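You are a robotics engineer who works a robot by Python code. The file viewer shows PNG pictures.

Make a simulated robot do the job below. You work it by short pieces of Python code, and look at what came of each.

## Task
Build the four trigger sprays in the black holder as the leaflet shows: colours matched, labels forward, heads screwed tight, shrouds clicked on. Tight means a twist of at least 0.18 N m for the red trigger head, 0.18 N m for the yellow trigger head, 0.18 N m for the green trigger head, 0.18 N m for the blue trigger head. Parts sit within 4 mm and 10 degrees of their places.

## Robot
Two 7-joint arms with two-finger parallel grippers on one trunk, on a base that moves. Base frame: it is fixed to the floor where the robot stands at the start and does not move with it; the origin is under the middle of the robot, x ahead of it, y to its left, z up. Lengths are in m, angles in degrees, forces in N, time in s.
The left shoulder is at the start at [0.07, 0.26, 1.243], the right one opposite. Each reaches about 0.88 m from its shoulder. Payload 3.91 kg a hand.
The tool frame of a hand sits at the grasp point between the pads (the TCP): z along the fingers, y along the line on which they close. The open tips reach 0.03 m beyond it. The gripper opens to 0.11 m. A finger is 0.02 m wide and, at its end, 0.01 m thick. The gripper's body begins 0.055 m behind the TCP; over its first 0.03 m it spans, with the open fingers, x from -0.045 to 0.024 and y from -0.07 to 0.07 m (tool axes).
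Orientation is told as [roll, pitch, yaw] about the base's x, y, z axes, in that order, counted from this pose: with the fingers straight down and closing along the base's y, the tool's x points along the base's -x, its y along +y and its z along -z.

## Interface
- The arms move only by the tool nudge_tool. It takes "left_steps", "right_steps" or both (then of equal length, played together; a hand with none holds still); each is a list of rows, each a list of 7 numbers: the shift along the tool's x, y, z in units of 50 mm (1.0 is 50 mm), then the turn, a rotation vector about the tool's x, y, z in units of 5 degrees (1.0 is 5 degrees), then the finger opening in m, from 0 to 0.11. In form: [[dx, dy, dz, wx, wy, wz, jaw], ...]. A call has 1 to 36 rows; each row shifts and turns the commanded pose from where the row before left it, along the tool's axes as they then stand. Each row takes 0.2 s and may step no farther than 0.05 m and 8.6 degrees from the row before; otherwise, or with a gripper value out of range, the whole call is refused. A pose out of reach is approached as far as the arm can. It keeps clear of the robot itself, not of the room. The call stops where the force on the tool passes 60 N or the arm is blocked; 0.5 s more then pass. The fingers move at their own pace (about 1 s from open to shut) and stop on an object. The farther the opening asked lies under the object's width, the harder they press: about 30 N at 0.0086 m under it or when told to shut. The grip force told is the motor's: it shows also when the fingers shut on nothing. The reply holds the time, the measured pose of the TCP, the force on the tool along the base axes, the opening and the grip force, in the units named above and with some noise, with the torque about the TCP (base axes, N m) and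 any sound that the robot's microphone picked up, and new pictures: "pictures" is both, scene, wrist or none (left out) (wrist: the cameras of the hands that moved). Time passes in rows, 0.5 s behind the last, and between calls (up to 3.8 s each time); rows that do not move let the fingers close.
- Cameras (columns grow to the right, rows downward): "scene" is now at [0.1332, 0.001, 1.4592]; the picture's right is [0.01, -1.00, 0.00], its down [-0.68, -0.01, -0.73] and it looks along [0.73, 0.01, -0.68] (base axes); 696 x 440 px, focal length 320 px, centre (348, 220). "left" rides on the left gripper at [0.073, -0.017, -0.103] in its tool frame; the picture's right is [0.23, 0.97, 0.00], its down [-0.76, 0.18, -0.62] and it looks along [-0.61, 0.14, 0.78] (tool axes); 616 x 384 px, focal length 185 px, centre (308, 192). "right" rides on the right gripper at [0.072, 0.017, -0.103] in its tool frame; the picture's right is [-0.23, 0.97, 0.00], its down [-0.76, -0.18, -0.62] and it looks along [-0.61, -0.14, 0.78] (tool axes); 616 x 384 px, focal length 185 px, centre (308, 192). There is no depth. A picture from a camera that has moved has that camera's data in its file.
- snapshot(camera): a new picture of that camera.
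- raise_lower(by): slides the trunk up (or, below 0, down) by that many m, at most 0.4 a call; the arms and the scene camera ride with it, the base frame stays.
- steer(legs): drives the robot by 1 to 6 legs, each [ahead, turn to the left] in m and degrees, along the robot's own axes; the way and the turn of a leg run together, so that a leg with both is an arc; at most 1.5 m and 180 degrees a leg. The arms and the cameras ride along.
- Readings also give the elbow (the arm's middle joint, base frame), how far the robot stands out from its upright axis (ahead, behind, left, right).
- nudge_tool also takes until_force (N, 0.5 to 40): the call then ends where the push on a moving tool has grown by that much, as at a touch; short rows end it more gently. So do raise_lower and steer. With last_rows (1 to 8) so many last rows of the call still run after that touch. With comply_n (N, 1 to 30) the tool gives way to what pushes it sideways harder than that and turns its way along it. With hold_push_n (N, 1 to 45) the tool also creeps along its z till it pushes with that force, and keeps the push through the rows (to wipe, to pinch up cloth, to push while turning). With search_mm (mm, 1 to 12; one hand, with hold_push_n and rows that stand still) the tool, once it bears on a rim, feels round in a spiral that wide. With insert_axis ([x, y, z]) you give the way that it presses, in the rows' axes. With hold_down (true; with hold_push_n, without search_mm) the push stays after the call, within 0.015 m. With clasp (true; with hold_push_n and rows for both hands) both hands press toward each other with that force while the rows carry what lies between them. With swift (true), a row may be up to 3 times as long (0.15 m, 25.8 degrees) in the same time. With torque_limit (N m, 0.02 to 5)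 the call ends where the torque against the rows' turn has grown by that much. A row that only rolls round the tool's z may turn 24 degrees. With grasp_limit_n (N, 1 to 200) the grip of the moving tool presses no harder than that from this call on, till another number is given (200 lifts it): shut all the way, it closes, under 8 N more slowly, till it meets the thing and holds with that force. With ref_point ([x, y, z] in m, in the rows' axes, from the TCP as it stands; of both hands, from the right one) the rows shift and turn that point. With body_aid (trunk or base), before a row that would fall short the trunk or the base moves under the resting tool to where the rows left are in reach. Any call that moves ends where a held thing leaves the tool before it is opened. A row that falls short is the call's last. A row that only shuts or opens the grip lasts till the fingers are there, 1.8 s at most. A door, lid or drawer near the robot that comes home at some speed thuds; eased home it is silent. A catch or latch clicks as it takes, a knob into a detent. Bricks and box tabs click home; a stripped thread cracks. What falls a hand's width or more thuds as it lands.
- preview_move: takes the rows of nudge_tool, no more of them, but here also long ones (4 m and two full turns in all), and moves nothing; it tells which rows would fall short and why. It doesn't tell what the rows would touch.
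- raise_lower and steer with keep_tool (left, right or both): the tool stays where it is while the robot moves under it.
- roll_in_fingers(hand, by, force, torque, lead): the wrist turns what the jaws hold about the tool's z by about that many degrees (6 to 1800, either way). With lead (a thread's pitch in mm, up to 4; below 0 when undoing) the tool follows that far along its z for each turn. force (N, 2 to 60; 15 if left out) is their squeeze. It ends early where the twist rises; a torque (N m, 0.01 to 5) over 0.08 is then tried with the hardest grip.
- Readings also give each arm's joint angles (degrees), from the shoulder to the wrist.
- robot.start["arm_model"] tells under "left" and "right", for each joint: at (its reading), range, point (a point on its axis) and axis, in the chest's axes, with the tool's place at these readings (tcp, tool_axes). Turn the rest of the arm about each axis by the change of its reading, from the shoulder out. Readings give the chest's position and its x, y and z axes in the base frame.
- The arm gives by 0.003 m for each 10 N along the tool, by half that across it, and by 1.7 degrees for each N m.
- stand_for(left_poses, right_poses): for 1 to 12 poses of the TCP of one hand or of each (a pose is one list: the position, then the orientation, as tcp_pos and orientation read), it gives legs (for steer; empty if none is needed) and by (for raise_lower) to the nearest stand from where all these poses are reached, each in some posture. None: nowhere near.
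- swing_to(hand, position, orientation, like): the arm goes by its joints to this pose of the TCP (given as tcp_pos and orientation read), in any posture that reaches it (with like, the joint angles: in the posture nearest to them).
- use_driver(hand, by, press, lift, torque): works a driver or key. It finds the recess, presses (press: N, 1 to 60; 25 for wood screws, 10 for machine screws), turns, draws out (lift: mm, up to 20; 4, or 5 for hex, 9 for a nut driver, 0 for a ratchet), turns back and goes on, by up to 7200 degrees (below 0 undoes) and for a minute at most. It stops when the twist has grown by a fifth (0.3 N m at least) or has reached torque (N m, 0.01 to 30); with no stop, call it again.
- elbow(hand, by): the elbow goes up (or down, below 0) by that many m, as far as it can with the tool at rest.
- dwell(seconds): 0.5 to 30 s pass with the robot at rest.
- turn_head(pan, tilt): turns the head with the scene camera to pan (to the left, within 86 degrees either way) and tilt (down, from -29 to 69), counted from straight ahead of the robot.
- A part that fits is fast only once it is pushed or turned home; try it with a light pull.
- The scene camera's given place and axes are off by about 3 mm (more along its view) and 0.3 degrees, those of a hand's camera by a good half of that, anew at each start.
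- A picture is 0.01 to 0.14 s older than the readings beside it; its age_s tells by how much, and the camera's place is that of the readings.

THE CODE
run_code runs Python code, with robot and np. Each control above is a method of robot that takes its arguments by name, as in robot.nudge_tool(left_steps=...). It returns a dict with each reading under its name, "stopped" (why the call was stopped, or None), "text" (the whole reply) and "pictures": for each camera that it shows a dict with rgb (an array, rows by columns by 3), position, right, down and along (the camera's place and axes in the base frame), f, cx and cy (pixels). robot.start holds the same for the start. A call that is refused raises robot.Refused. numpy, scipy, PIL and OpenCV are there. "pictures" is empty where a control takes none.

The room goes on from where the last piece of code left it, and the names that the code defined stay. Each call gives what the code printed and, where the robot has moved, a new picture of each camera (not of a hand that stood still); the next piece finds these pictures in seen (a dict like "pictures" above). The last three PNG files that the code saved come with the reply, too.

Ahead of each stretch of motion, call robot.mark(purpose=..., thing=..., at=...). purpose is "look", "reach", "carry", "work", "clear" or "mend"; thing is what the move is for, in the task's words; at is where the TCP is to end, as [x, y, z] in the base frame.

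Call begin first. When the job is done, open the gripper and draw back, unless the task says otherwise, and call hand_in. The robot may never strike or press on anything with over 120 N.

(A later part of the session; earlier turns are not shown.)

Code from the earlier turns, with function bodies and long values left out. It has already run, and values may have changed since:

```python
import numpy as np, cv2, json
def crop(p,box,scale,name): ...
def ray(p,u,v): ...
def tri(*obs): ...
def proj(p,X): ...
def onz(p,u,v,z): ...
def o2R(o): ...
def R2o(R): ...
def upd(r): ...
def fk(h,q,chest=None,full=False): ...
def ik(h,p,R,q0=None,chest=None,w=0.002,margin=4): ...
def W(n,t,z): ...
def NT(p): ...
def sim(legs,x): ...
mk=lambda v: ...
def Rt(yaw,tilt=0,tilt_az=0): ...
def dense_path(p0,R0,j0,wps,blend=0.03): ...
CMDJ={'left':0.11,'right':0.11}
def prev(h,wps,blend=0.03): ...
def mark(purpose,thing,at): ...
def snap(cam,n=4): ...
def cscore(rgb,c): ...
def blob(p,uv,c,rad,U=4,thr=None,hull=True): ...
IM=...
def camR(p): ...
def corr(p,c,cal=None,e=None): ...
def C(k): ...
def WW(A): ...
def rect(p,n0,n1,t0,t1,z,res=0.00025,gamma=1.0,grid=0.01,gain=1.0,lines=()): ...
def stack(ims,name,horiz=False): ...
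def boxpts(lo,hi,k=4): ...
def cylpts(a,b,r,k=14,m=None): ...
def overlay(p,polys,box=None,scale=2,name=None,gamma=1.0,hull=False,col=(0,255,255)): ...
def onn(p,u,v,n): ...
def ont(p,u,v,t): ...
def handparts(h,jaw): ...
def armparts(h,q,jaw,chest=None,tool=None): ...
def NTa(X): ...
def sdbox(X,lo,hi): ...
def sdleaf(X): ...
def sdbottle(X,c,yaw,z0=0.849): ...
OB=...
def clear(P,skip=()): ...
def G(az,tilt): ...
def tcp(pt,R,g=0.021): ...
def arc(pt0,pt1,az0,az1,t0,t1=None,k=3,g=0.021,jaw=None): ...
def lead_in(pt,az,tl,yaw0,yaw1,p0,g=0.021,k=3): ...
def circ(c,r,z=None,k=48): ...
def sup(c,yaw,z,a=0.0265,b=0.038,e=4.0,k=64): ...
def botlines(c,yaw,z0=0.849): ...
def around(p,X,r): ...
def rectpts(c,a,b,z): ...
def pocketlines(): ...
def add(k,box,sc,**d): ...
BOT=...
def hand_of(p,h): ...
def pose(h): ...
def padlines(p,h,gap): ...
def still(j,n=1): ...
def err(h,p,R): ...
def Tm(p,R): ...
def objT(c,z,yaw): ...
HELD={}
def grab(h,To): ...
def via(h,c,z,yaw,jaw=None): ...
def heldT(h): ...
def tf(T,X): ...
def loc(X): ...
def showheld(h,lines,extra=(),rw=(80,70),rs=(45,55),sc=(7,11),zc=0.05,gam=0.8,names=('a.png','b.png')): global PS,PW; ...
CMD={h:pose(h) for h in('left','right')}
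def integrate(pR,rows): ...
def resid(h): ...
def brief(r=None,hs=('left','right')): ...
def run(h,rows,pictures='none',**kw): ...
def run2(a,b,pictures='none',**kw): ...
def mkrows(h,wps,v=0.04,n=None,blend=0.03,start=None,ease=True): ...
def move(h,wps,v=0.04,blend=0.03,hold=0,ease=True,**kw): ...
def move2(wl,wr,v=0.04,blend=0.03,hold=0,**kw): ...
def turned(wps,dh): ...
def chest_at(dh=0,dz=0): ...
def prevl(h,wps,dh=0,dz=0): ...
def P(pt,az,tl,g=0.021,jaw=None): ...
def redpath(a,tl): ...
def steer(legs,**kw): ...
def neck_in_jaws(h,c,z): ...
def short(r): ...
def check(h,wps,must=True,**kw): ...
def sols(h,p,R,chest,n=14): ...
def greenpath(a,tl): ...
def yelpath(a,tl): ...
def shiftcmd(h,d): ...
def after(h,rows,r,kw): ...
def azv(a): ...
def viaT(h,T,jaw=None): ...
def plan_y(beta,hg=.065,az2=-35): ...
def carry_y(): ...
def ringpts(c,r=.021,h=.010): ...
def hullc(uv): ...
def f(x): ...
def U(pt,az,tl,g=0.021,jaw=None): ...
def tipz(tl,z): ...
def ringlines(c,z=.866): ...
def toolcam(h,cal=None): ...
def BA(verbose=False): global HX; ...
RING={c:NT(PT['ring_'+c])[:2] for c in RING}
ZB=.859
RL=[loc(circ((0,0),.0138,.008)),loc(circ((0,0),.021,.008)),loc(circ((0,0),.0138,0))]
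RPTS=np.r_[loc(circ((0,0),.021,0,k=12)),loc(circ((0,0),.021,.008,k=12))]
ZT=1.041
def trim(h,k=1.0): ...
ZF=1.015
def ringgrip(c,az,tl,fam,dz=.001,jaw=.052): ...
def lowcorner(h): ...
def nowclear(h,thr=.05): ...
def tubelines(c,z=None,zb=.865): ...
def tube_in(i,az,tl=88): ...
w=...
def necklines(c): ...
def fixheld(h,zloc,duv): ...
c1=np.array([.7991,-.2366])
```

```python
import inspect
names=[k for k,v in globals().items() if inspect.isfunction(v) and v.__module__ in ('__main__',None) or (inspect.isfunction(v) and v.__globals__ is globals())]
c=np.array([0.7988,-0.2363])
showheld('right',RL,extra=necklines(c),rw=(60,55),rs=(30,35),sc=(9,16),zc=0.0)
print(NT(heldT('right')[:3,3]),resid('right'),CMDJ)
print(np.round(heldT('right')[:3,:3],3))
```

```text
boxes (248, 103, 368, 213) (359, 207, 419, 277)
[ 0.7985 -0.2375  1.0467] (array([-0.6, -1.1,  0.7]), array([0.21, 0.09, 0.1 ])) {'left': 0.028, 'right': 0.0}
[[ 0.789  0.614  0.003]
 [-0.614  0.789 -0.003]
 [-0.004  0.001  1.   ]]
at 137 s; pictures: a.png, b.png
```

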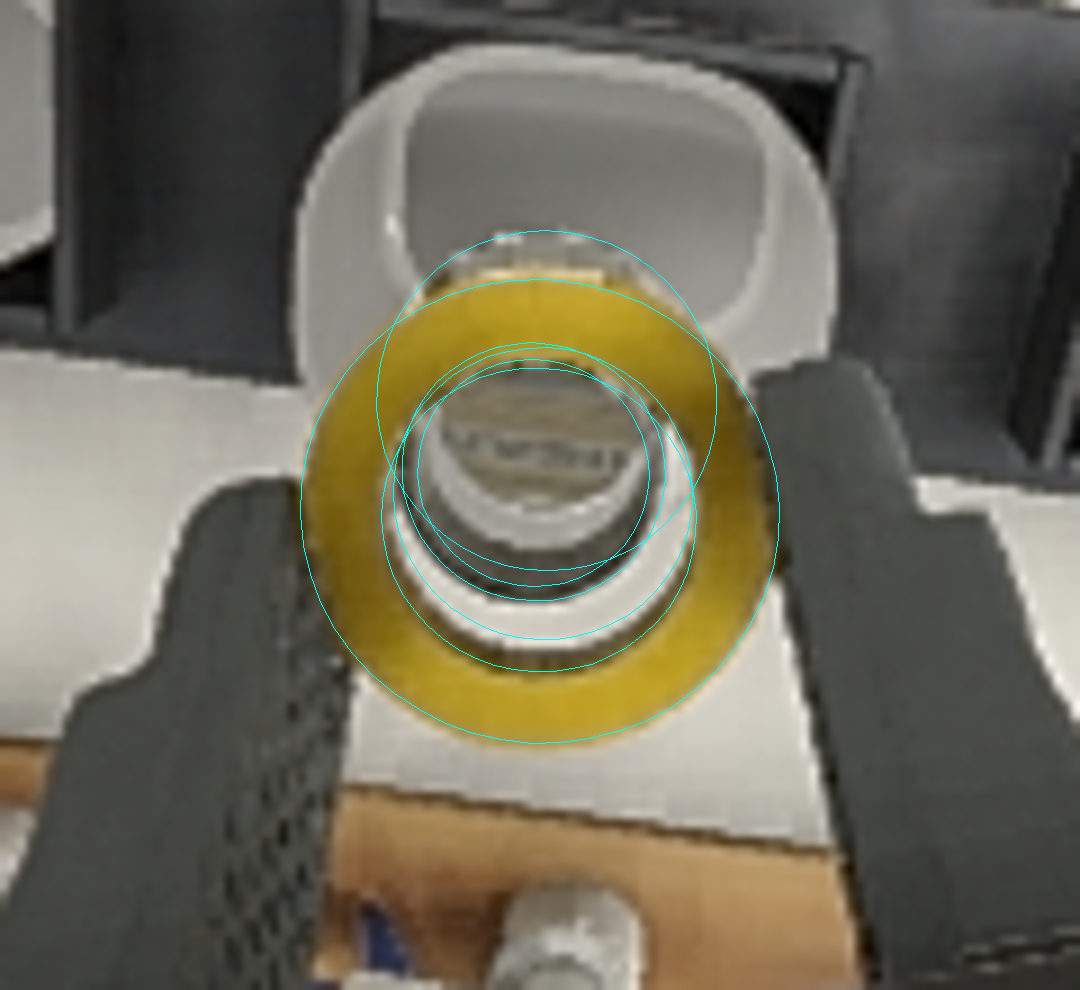

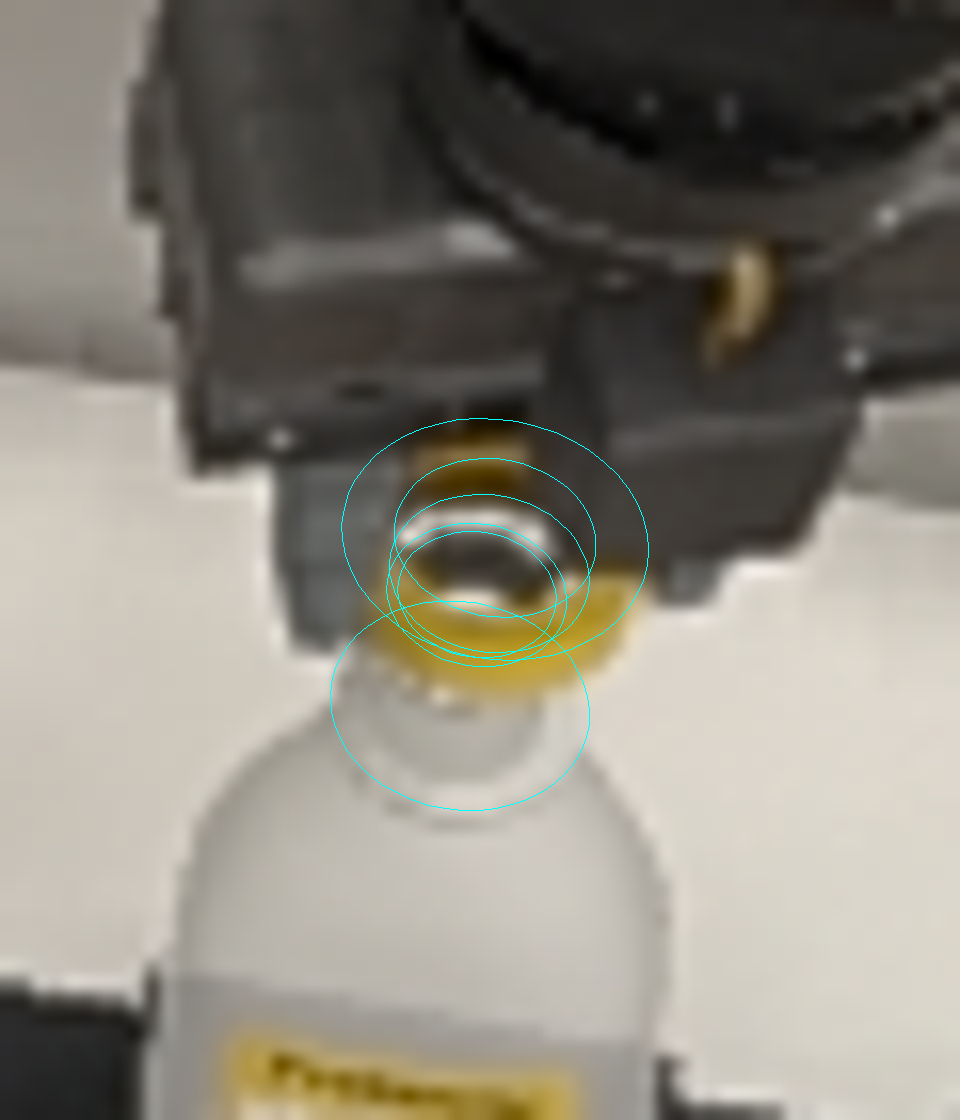

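```python
h='right';cy=np.array([0.7988,-0.2363])
mark('carry','yellow colour ring',via(h,cy,1.015,-55)[0])
p,R=CMD[h];r=move(h,[(p+W(.0013,.0008,-.001),R,0.0)],hold=2)
print(NT(heldT(h)[:3,3]))
showheld('right',RL,extra=necklines(cy),rw=(45,45),rs=(30,35),sc=(11,14),zc=0.0)
```

```text
t 137.5 stopped: None
  right [ 0.7944 -0.2378  1.0781] F [-0.1  0.8  0.1] T [0.   0.04 0.02] gap 0.0391 gf 16.4 q [93.1, 9.1, -108.9, 89.9, -67.0, -7.9, -21.3]
   right_mean force : [0.28, 0.56, 0.03]
   right joints allow a turn about the tool's z of : [200.0, -170.0]
  actual-cmd right [ 1.7 -0.8  1.7] [0.13 0.02 0.05]
[ 0.8021 -0.2366  1.0467]
boxes (263, 113, 353, 203) (359, 206, 419, 276)
at 138 s; pictures: scene, a.png, b.png
```

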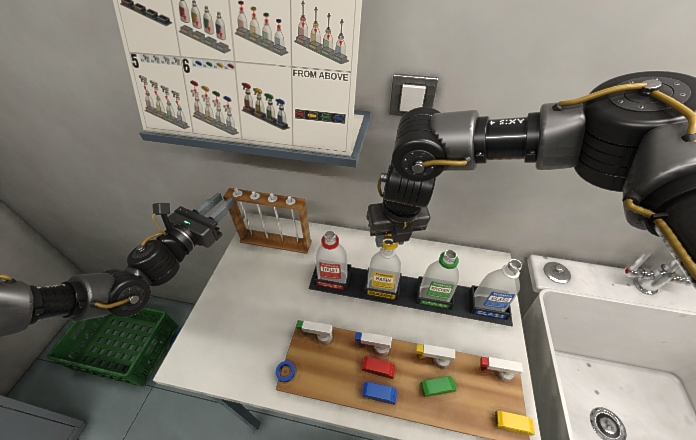

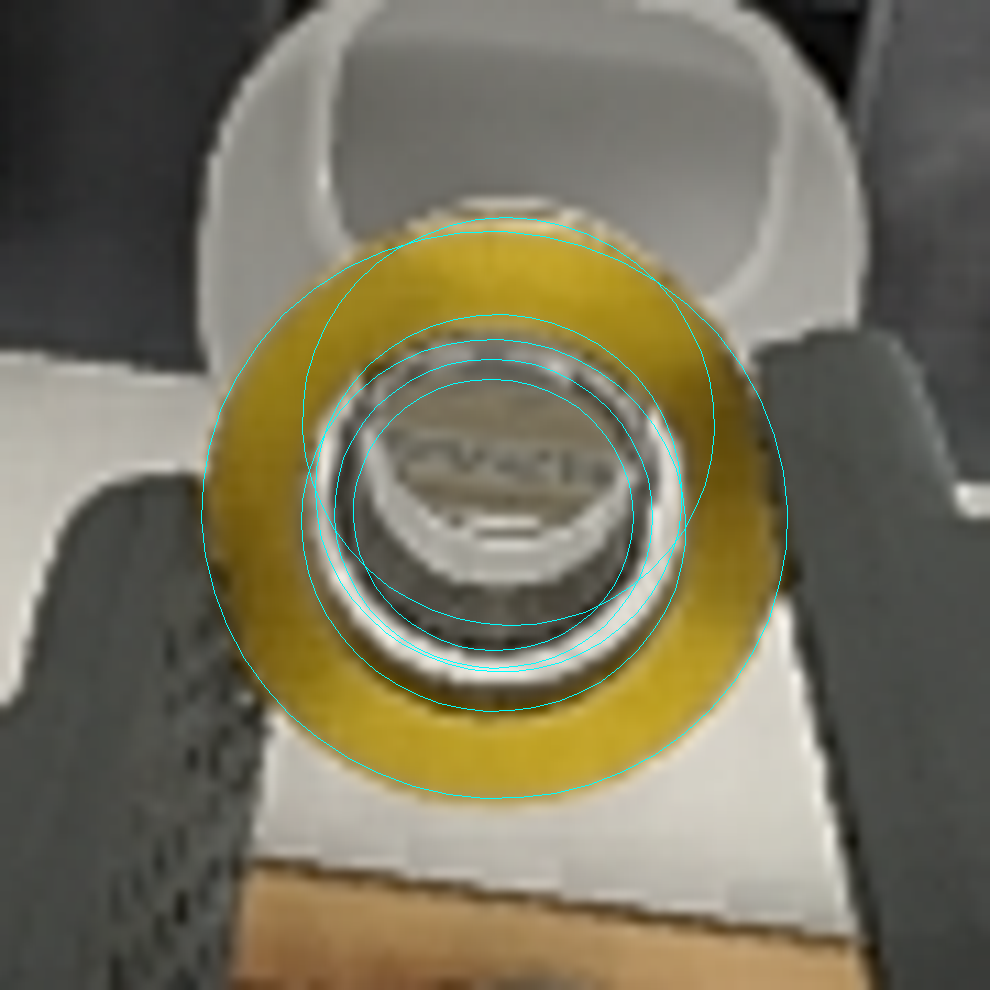

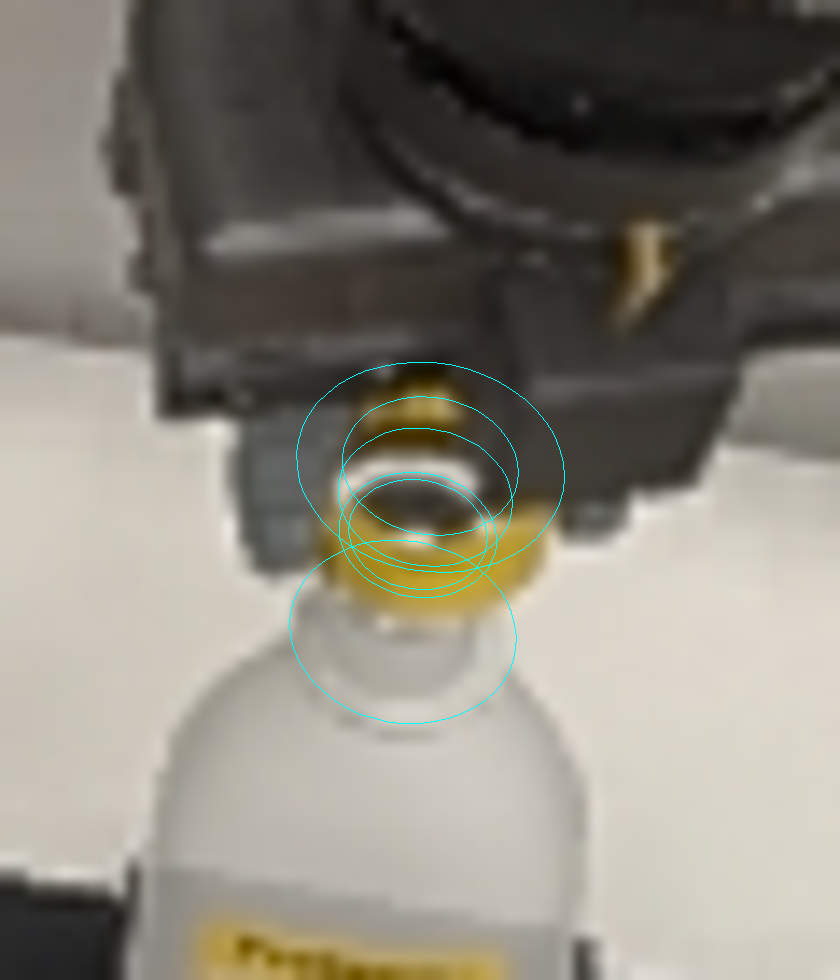

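```python
p,R=CMD[h]
r=move(h,[(p+W(-.0003,0,-.031),R,0.0)],v=.008,until_force=2.5)
print(NT(heldT(h)[:3,3]))
showheld('right',RL,extra=necklines(cy),rw=(45,45),rs=(30,35),sc=(9,12),zc=0.0)
```

```text
t 139.5 stopped: None
  right [ 0.7948 -0.2361  1.0474] F [-0.3 -0.6  0. ] T [ 0.01 -0.01  0.01] gap 0.0385 gf 15.7 q [89.9, 8.6, -110.3, 87.7, -64.7, -10.1, -23.1]
   right joints allow a turn about the tool's z of : [200.0, -160.0]
  actual-cmd right [-0.4 -0.5  1.9] [ 0.21 -0.03  0.09]
[ 0.7997 -0.2361  1.0159]
boxes (263, 113, 353, 203) (357, 215, 417, 285)
at 139 s; pictures: scene, right, a.png, b.png
```

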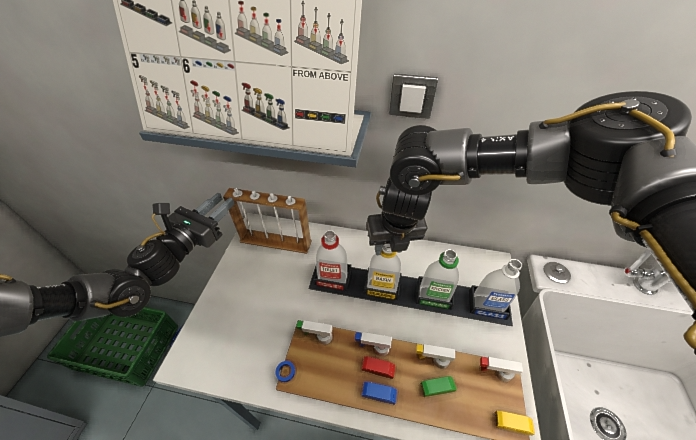

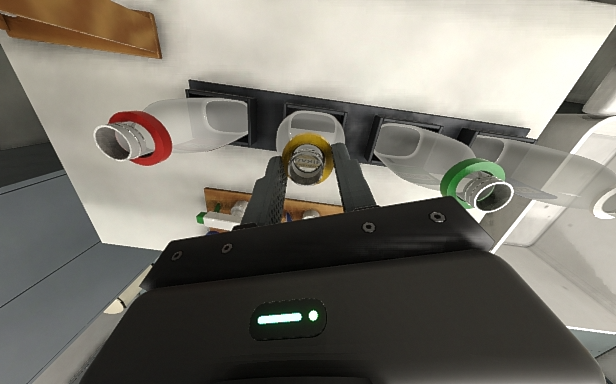

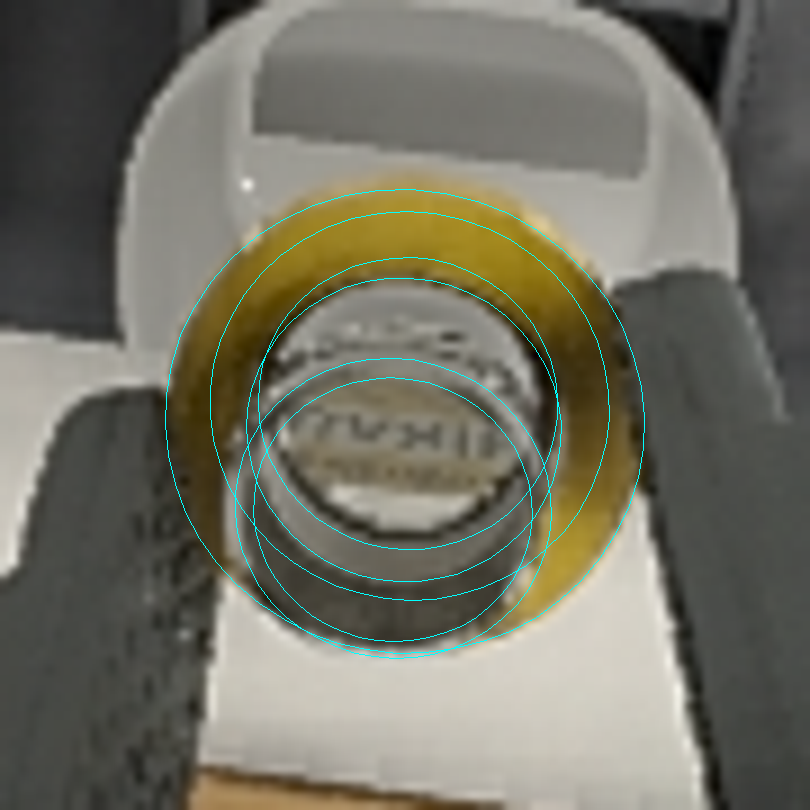

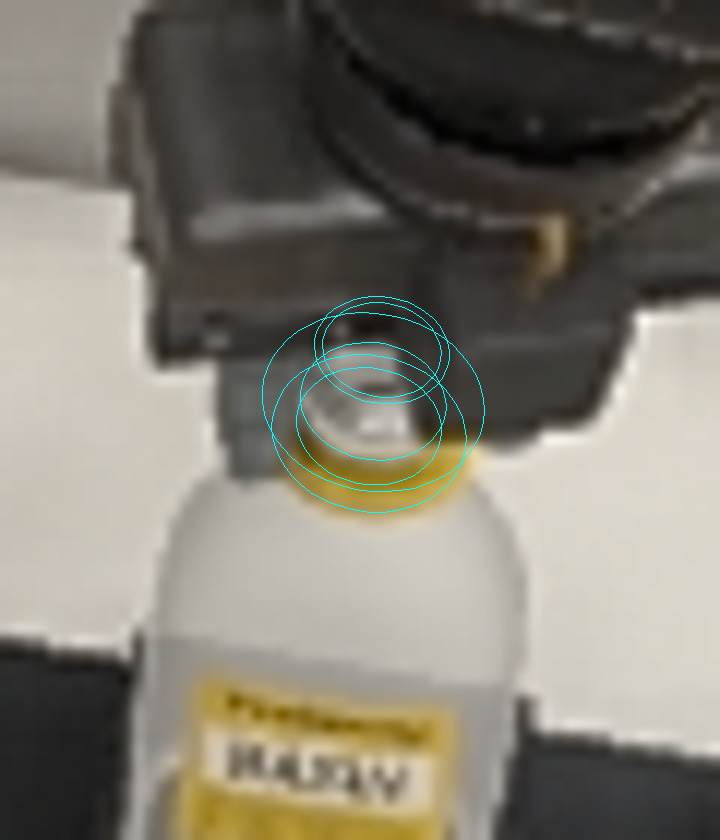

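```python
cb=RING['blue'];p,R=CMD[h]
for az in (80,70):
    g=ringgrip(cb,az,12,P)
    pre=(g[0]+[0,0,.035],g[1],.056)
    wps=[(p+[0,0,.05],R,.056),(W(.72,-.2,1.1),G(35,12),.056),(pre[0]+[0,0,.05],pre[1],.056),pre]
    CMDJ[h]=.056
    try: q=check(h,wps,skip=('bot_yellow',))
    except AssertionError as e: print('no')
    CMDJ[h]=0.0
    print(NT(g[0]))
```

```text
near: {'shelf': (17, 'cam', 0.28), 'ring_blue': (30, 'f1', 1.0), 'leaflet': (33, 'cam', 0.28)} ikerr 0.0 q [  75.  -21. -122.   85.  -53.  -19.  -57.]
   every row is in reach
[ 0.5423 -0.0579  0.8914]
 near: {'shelf': (17, 'cam', 0.28), 'ring_blue': (29, 'f1', 1.0), 'leaflet': (33, 'cam', 0.28)} ikerr 0.0 q [  74.  -22. -121.   85.  -55.  -21.  -47.]
   every row is in reach
[ 0.5414 -0.0576  0.8914]
at 139 s; pictures: scene
```

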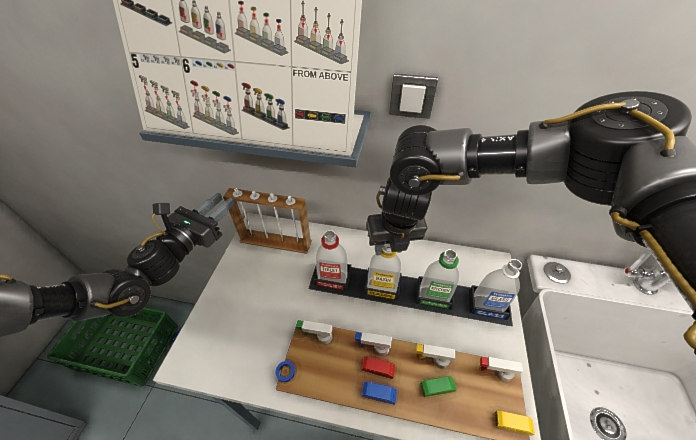

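```python
g=ringgrip(cb,78,12,P);pre=(g[0]+[0,0,.03],g[1],.056)
wps=[(p+[0,0,.04],R,.056),(W(.70,-.235,1.085),G(28,12),.056),(pre[0]+[0,0,.05],pre[1],.056),pre]
CMDJ[h]=.056;q=check(h,wps,skip=('bot_yellow',));CMDJ[h]=0.0
mark('clear','yellow colour ring',p+[0,0,.04])
r=run(h,still(.056,1))
mark('reach','blue colour ring',g[0])
r=move(h,wps,v=.04,hold=1)
PW=corr(snap(h,3),h);PS=corr(snap('scene',3),'scene')
overlay(PW,ringlines(cb)+padlines(PW,h,.056),around(PW,W(*cb,.866),(70,60)),7,'a.png',.8)
overlay(PS,necklines(cy),around(PS,W(*cy,1.0),(90,50)),6,'b.png',.8)
```

```text
near: {'board': (31, 'f1', 1.0), 'head_green': (34, 'f1', 1.0), 'ring_blue': (25, 'f1', 1.0)} ikerr 0.0 q [  74.  -21. -122.   84.  -53.  -19.  -56.]
   every row is in reach
t 140.0 stopped: None
  right [ 0.795  -0.2359  1.0471] F [ 0.1  0.5 -0.6] T [-0.   -0.01 -0.01] gap 0.0559 gf 0.1 q [89.9, 8.6, -110.3, 87.6, -64.7, -10.1, -23.2]
   right_mean force : [0.23, -0.1, -0.14]
   right joints allow a turn about the tool's z of : [200.0, -160.0]
  actual-cmd right [-0.3 -0.2  1.6] [ 0.19 -0.02  0.09]
t 143.0 stopped: None
  right [ 0.5404 -0.057   0.9221] F [-0.5 -0.3 -0.3] T [-0.02  0.02 -0.01] gap 0.0559 gf 0.1 q [69.2, -18.9, -115.2, 83.1, -58.3, -23.6, -60.5]
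   right joints allow a turn about the tool's z of : [250.0, -120.0]
  actual-cmd right [-2.7  0.4  1.1] [ 0.44  0.08 -0.07]
at 143 s; pictures: scene, right, a.png, b.png
```

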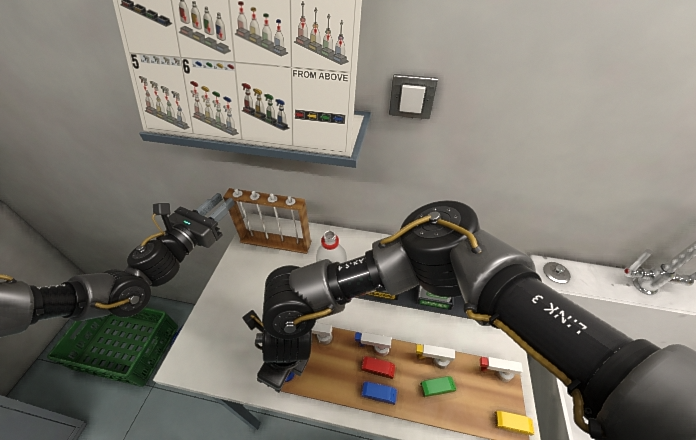

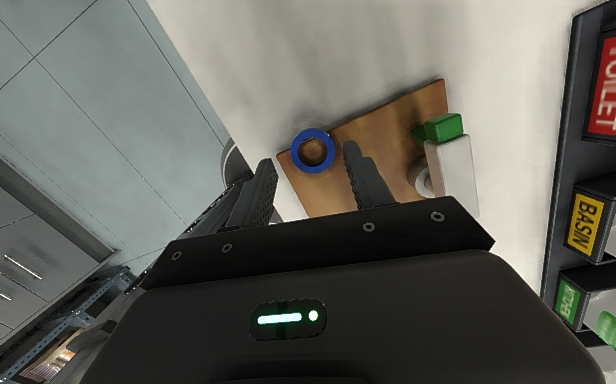

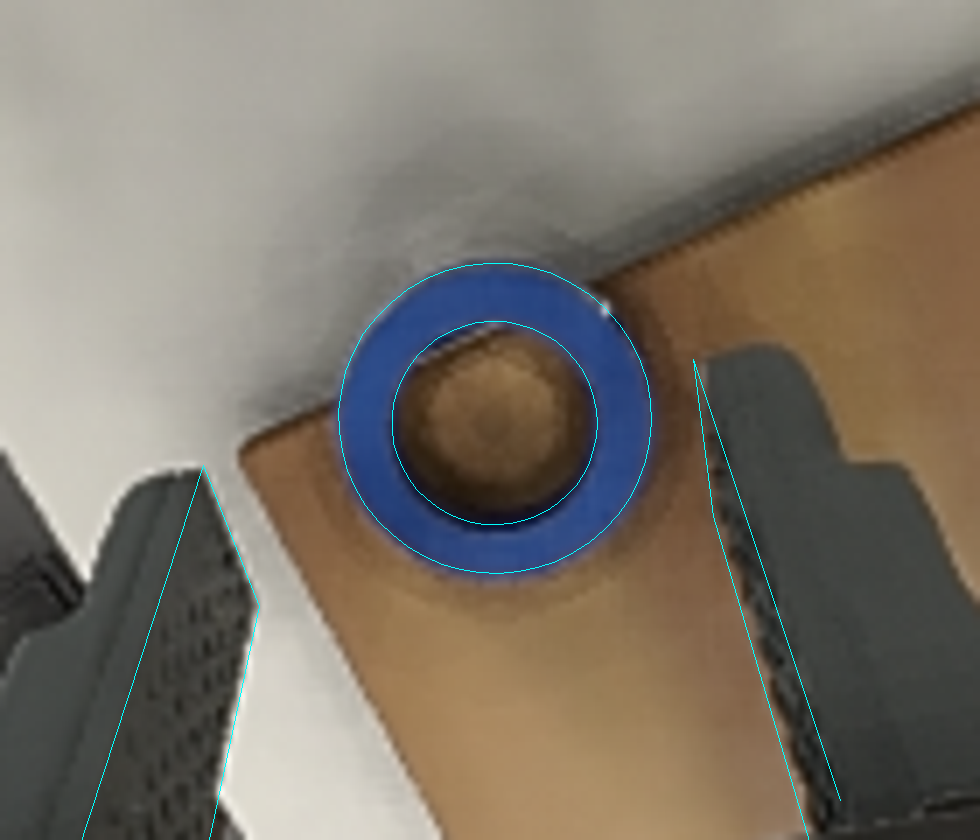

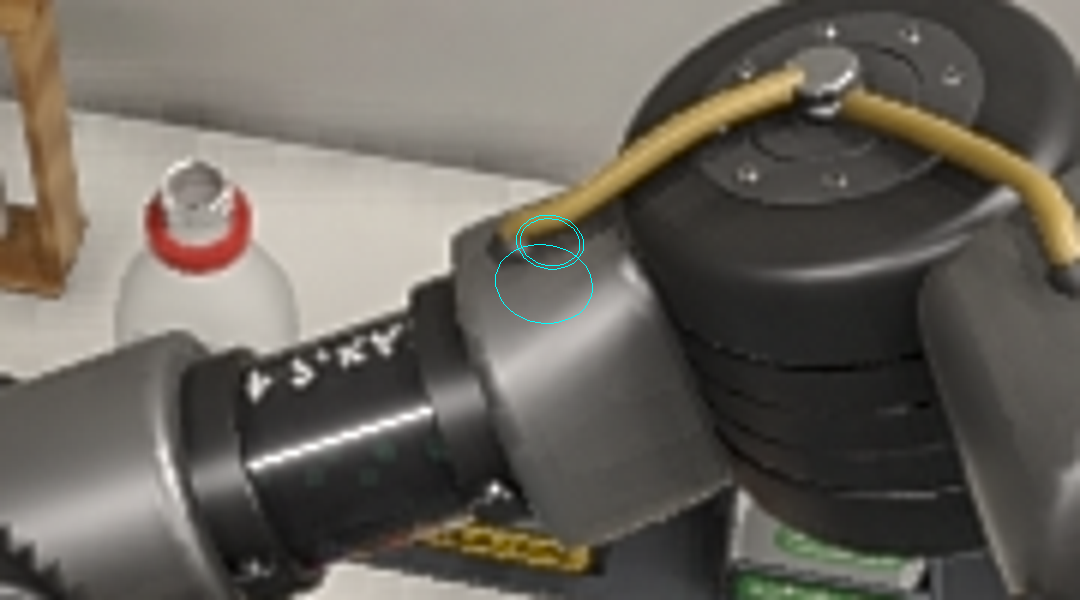

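```python
IM['R30']=(snap('right',4),'right')
gz=(g[0]+W(.0015,0,-.001),g[1],.056)
r=move(h,[gz],v=.012,until_force=3)
print(lowcorner(h),NT(g[0]))
```

```text
t 144.6 stopped: None
  right [ 0.5425 -0.0575  0.8913] F [0.1 0.5 0.5] T [-0.01 -0.02 -0.01] gap 0.0559 gf 0.2 q [63.5, -17.9, -114.7, 77.1, -56.4, -25.8, -68.1]
   right joints allow a turn about the tool's z of : [160.0, -110.0]
  actual-cmd right [-1.2  0.8  1.9] [ 0.42  0.12 -0.23]
(np.float64(0.8607642578871268), array([ 0.5437, -0.0508,  0.863 ])) [ 0.5421 -0.0579  0.8914]
at 145 s; pictures: scene, right
```

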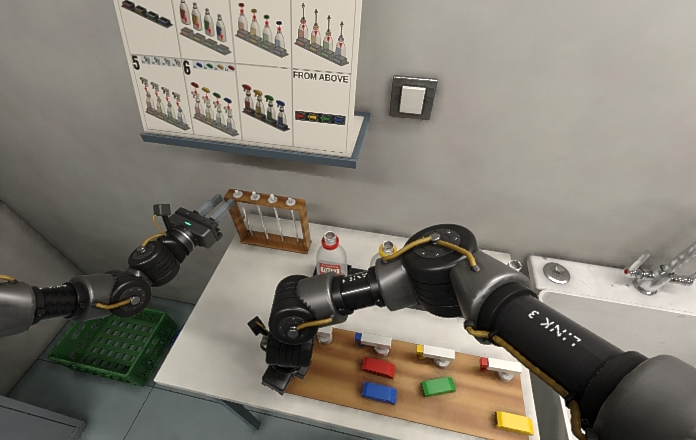

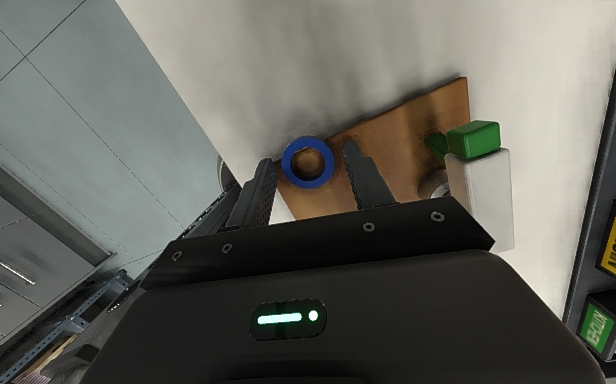

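```python
IM['R31']=(snap('right',4),'right')
r=run(h,still(0.0,1),grasp_limit_n=18)
grab(h,objT(cb,ZB,0))
OB.pop('ring_blue',None)
showheld('right',RL,rw=(45,45),rs=(30,35),sc=(11,8),zc=0.0)
```

```text
t 145.7 stopped: None
  right [ 0.542  -0.0576  0.8916] F [-0.6 -0.5 -0.2] T [-0.    0.03  0.01] gap 0.041 gf 17.7 q [63.5, -17.9, -114.7, 77.1, -56.5, -25.8, -68.1]
   right_mean force : [0.13, 0.01, 0.05]
   right joints allow a turn about the tool's z of : [160.0, -110.0]
  actual-cmd right [-1.5  0.6  2.2] [ 0.39  0.13 -0.23]
boxes (264, 115, 354, 205) (255, 337, 315, 407)
at 146 s; pictures: scene, right, a.png, b.png
```

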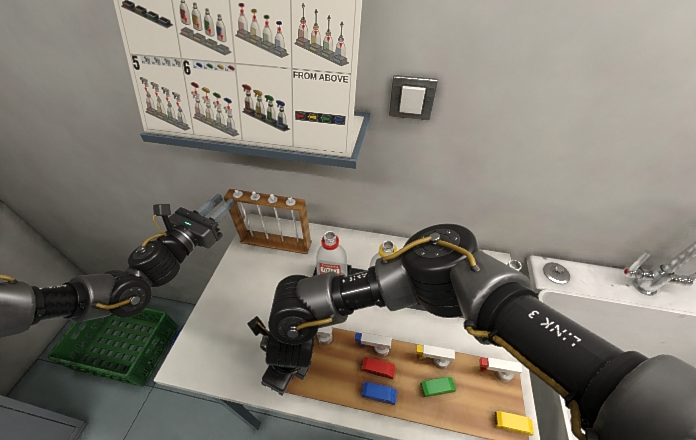

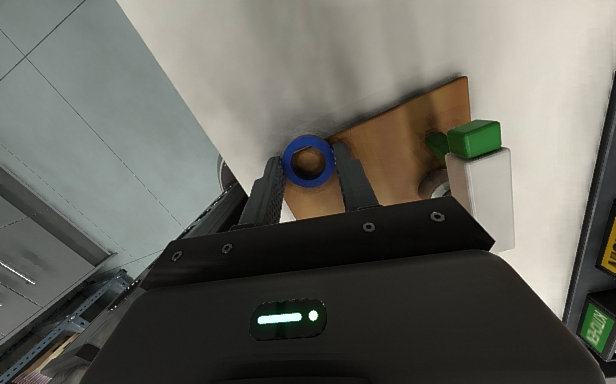

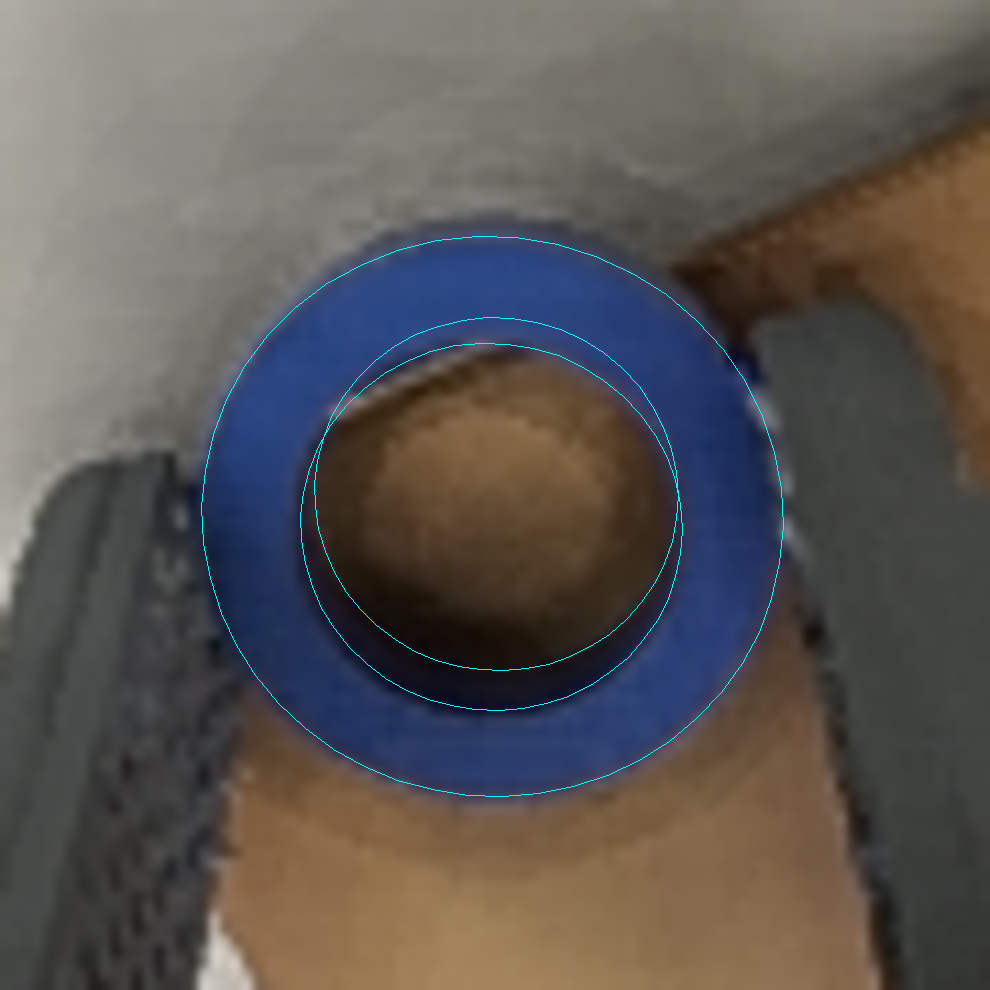

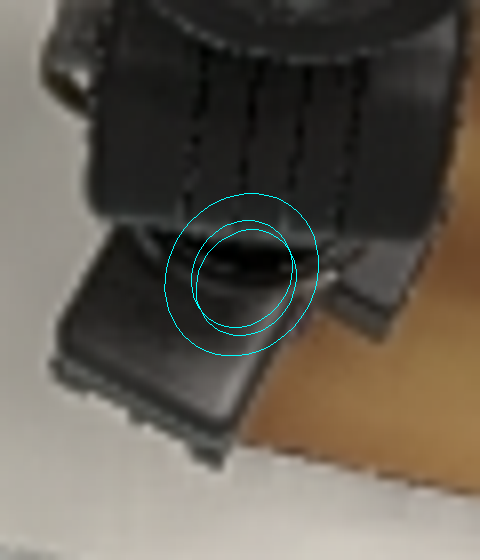

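```python
cB=BOT['blue'][0]
wps=[via(h,cb,.93,0),via(h,(.66,-.33),1.05,-40),via(h,(.77,-.49),1.075,-63),via(h,cB,1.065,-65),via(h,cB,1.049,-65)]
hp=(RPTS@HELD[h][:3,:3].T+HELD[h][:3,3])
q=check(h,wps,held=hp,skip=('board',))
mark('carry','blue colour ring',via(h,cB,1.015,-65)[0])
r=move(h,wps,v=.04,hold=2)
print(NT(heldT(h)[:3,3]))
showheld('right',RL,extra=necklines(cB),rw=(45,45),rs=(30,35),sc=(11,14),zc=0.0)
```

```text
near: {'table': (8, 'held', 0.0), 'head_green': (26, 'body', 0.0), 'bot_blue': (8, 'held', 1.0)} ikerr 0.0 q [  88.   49. -101.  108.  -71.  -14.  -38.]
   every row is in reach
t 149.9 stopped: None
  right [ 0.7929 -0.5108  1.0828] F [ 0.7 -0.3  0.5] T [-0.    0.02 -0.04] gap 0.041 gf 17.2 q [95.1, 48.2, -112.1, 108.7, -64.2, -12.5, -36.2]
   right_mean force : [-0.06, 0.23, -0.61]
   right joints allow a turn about the tool's z of : [210.0, -140.0]
  actual-cmd right [-2.5 -3.8  0.8] [-0.08 -0.09  0.01]
[ 0.7962 -0.5097  1.0498]
boxes (264, 115, 354, 205) (488, 228, 548, 298)
at 150 s; pictures: scene, right, a.png, b.png
```

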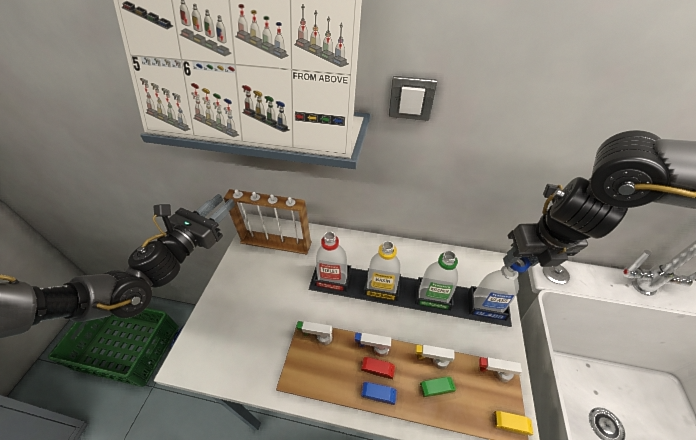

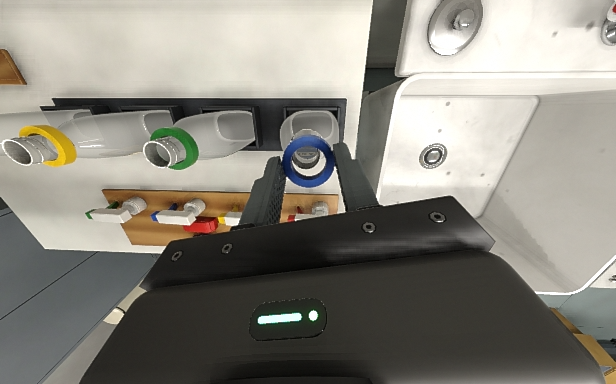

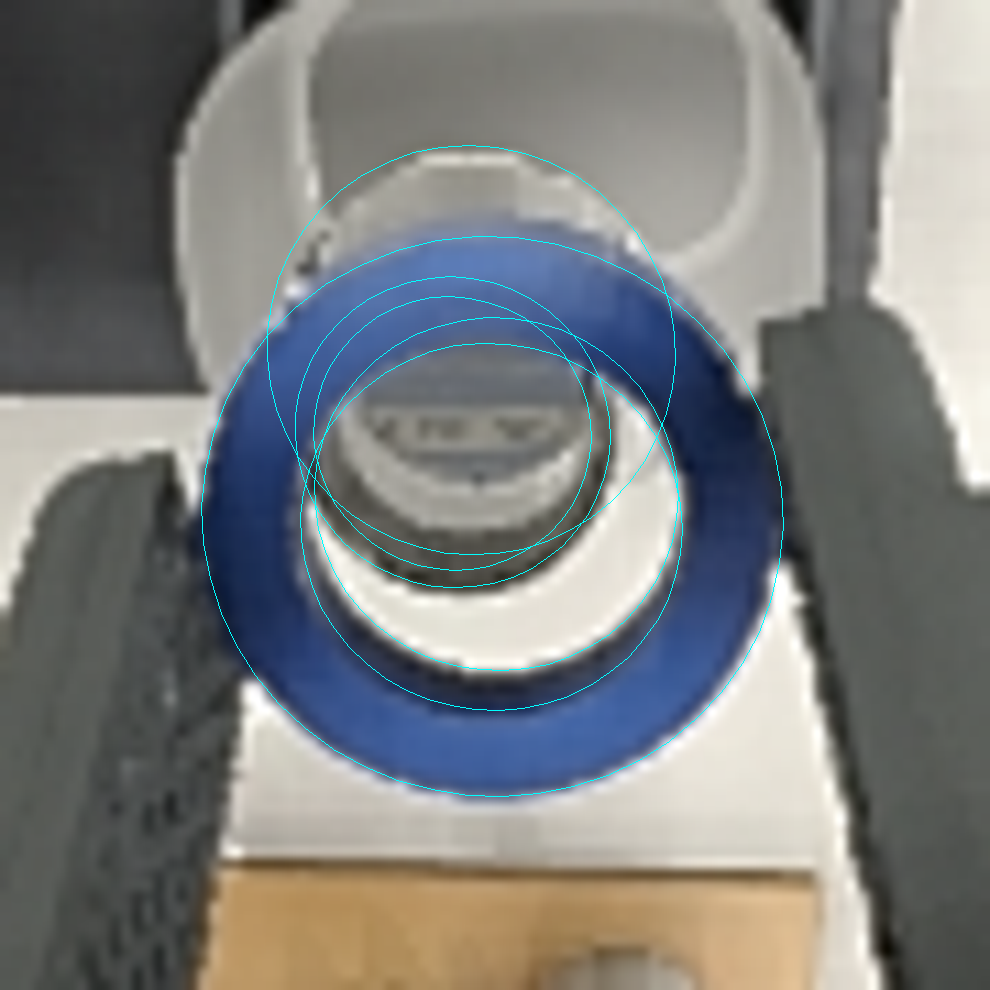

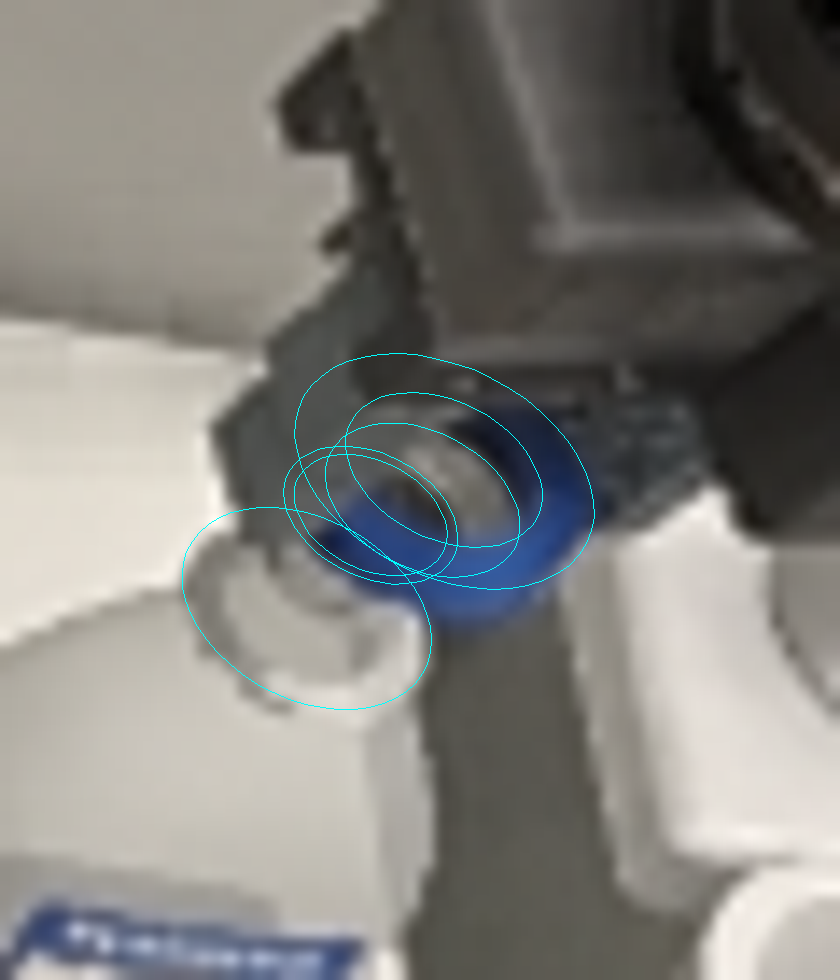

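```python
IM['R32']=(snap('right',4),'right')
p,R=CMD[h];r=move(h,[(p+W(.0015,.003,-.004),R,0.0)],hold=2)
print(NT(heldT(h)[:3,3]))
showheld('right',RL,extra=necklines(cB),rw=(45,45),rs=(30,35),sc=(11,8),zc=0.0)
```

```text
t 150.6 stopped: None
  right [ 0.7953 -0.5049  1.0785] F [-0.5 -0.7 -0.2] T [ 0.01 -0.    0.01] gap 0.041 gf 17.5 q [94.5, 47.4, -112.1, 107.9, -63.8, -12.7, -36.2]
   right_mean force : [-0.23, -0.15, -0.03]
   right joints allow a turn about the tool's z of : [210.0, -140.0]
  actual-cmd right [-0.4 -1.6  0. ] [-0.02 -0.09  0.06]
[ 0.7997 -0.5045  1.045 ]
boxes (264, 115, 354, 205) (484, 228, 544, 298)
at 151 s; pictures: scene, right, a.png, b.png
```

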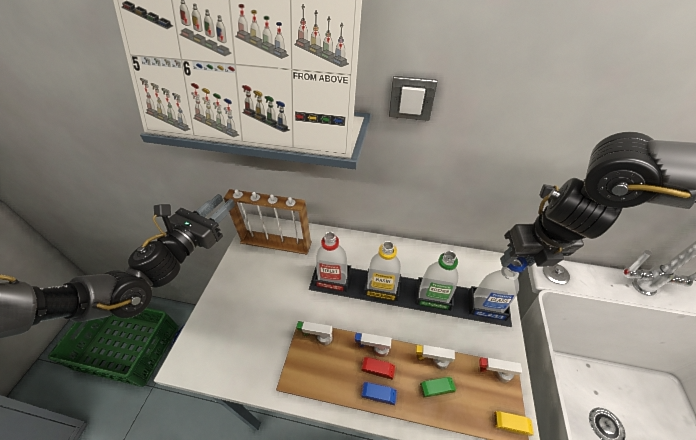

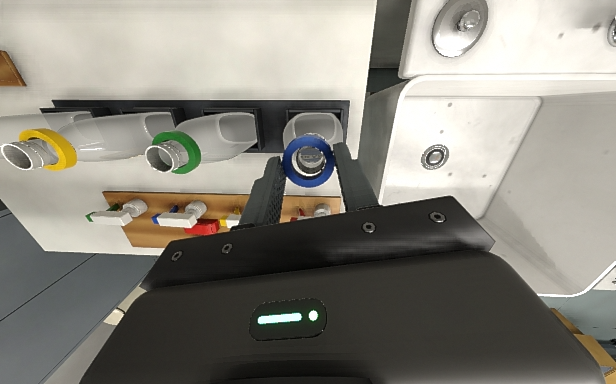

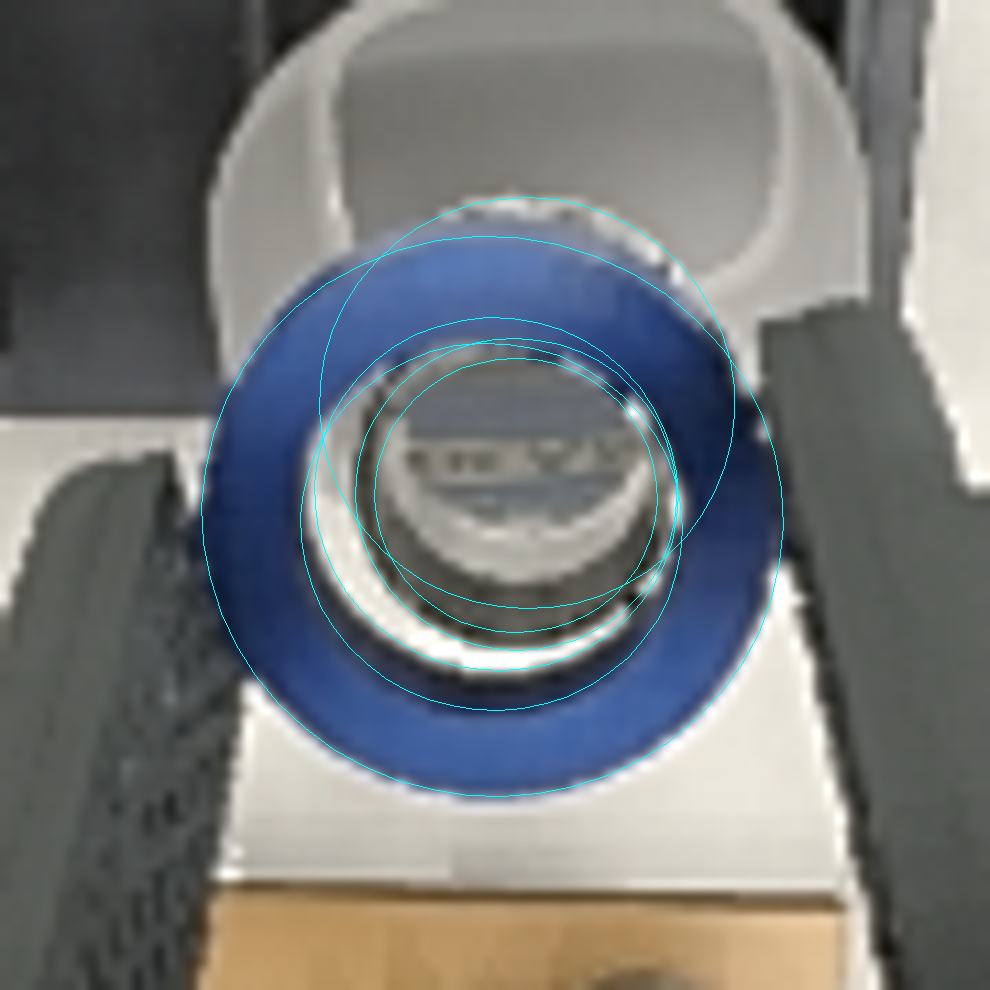

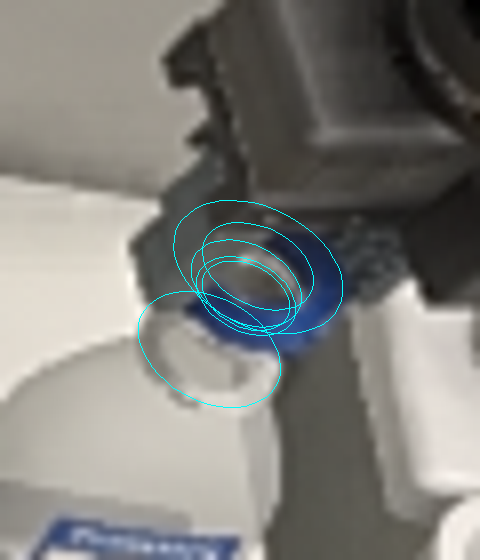

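```python
p,R=CMD[h];r=move(h,[(p+W(-.0005,-.0008,-.002),R,0.0)],hold=1)
e=NT(heldT(h)[:3,3]);print(e)
d=e[:2]-cB
if np.linalg.norm(d)<.0011:
    p,R=CMD[h];r=move(h,[(p+W(0,0,1.0145-e[2]),R,0.0)],v=.008,until_force=2.5)
    print(NT(heldT(h)[:3,3]))
showheld('right',RL,extra=necklines(cB),rw=(45,45),rs=(30,35),sc=(11,8),zc=0.0)
```

```text
t 151.1 stopped: None
  right [ 0.7948 -0.5053  1.0772] F [ 0.5 -0.4  0. ] T [ 0.02  0.04 -0.01] gap 0.041 gf 17.4 q [94.2, 47.4, -112.1, 108.0, -63.7, -13.0, -36.3]
   right joints allow a turn about the tool's z of : [210.0, -140.0]
  actual-cmd right [ 0.2 -1.   0.4] [-0.14 -0.2  -0.06]
[ 0.7999 -0.5048  1.0434]
boxes (264, 115, 354, 205) (484, 228, 544, 298)
at 151 s; pictures: scene, a.png, b.png
```

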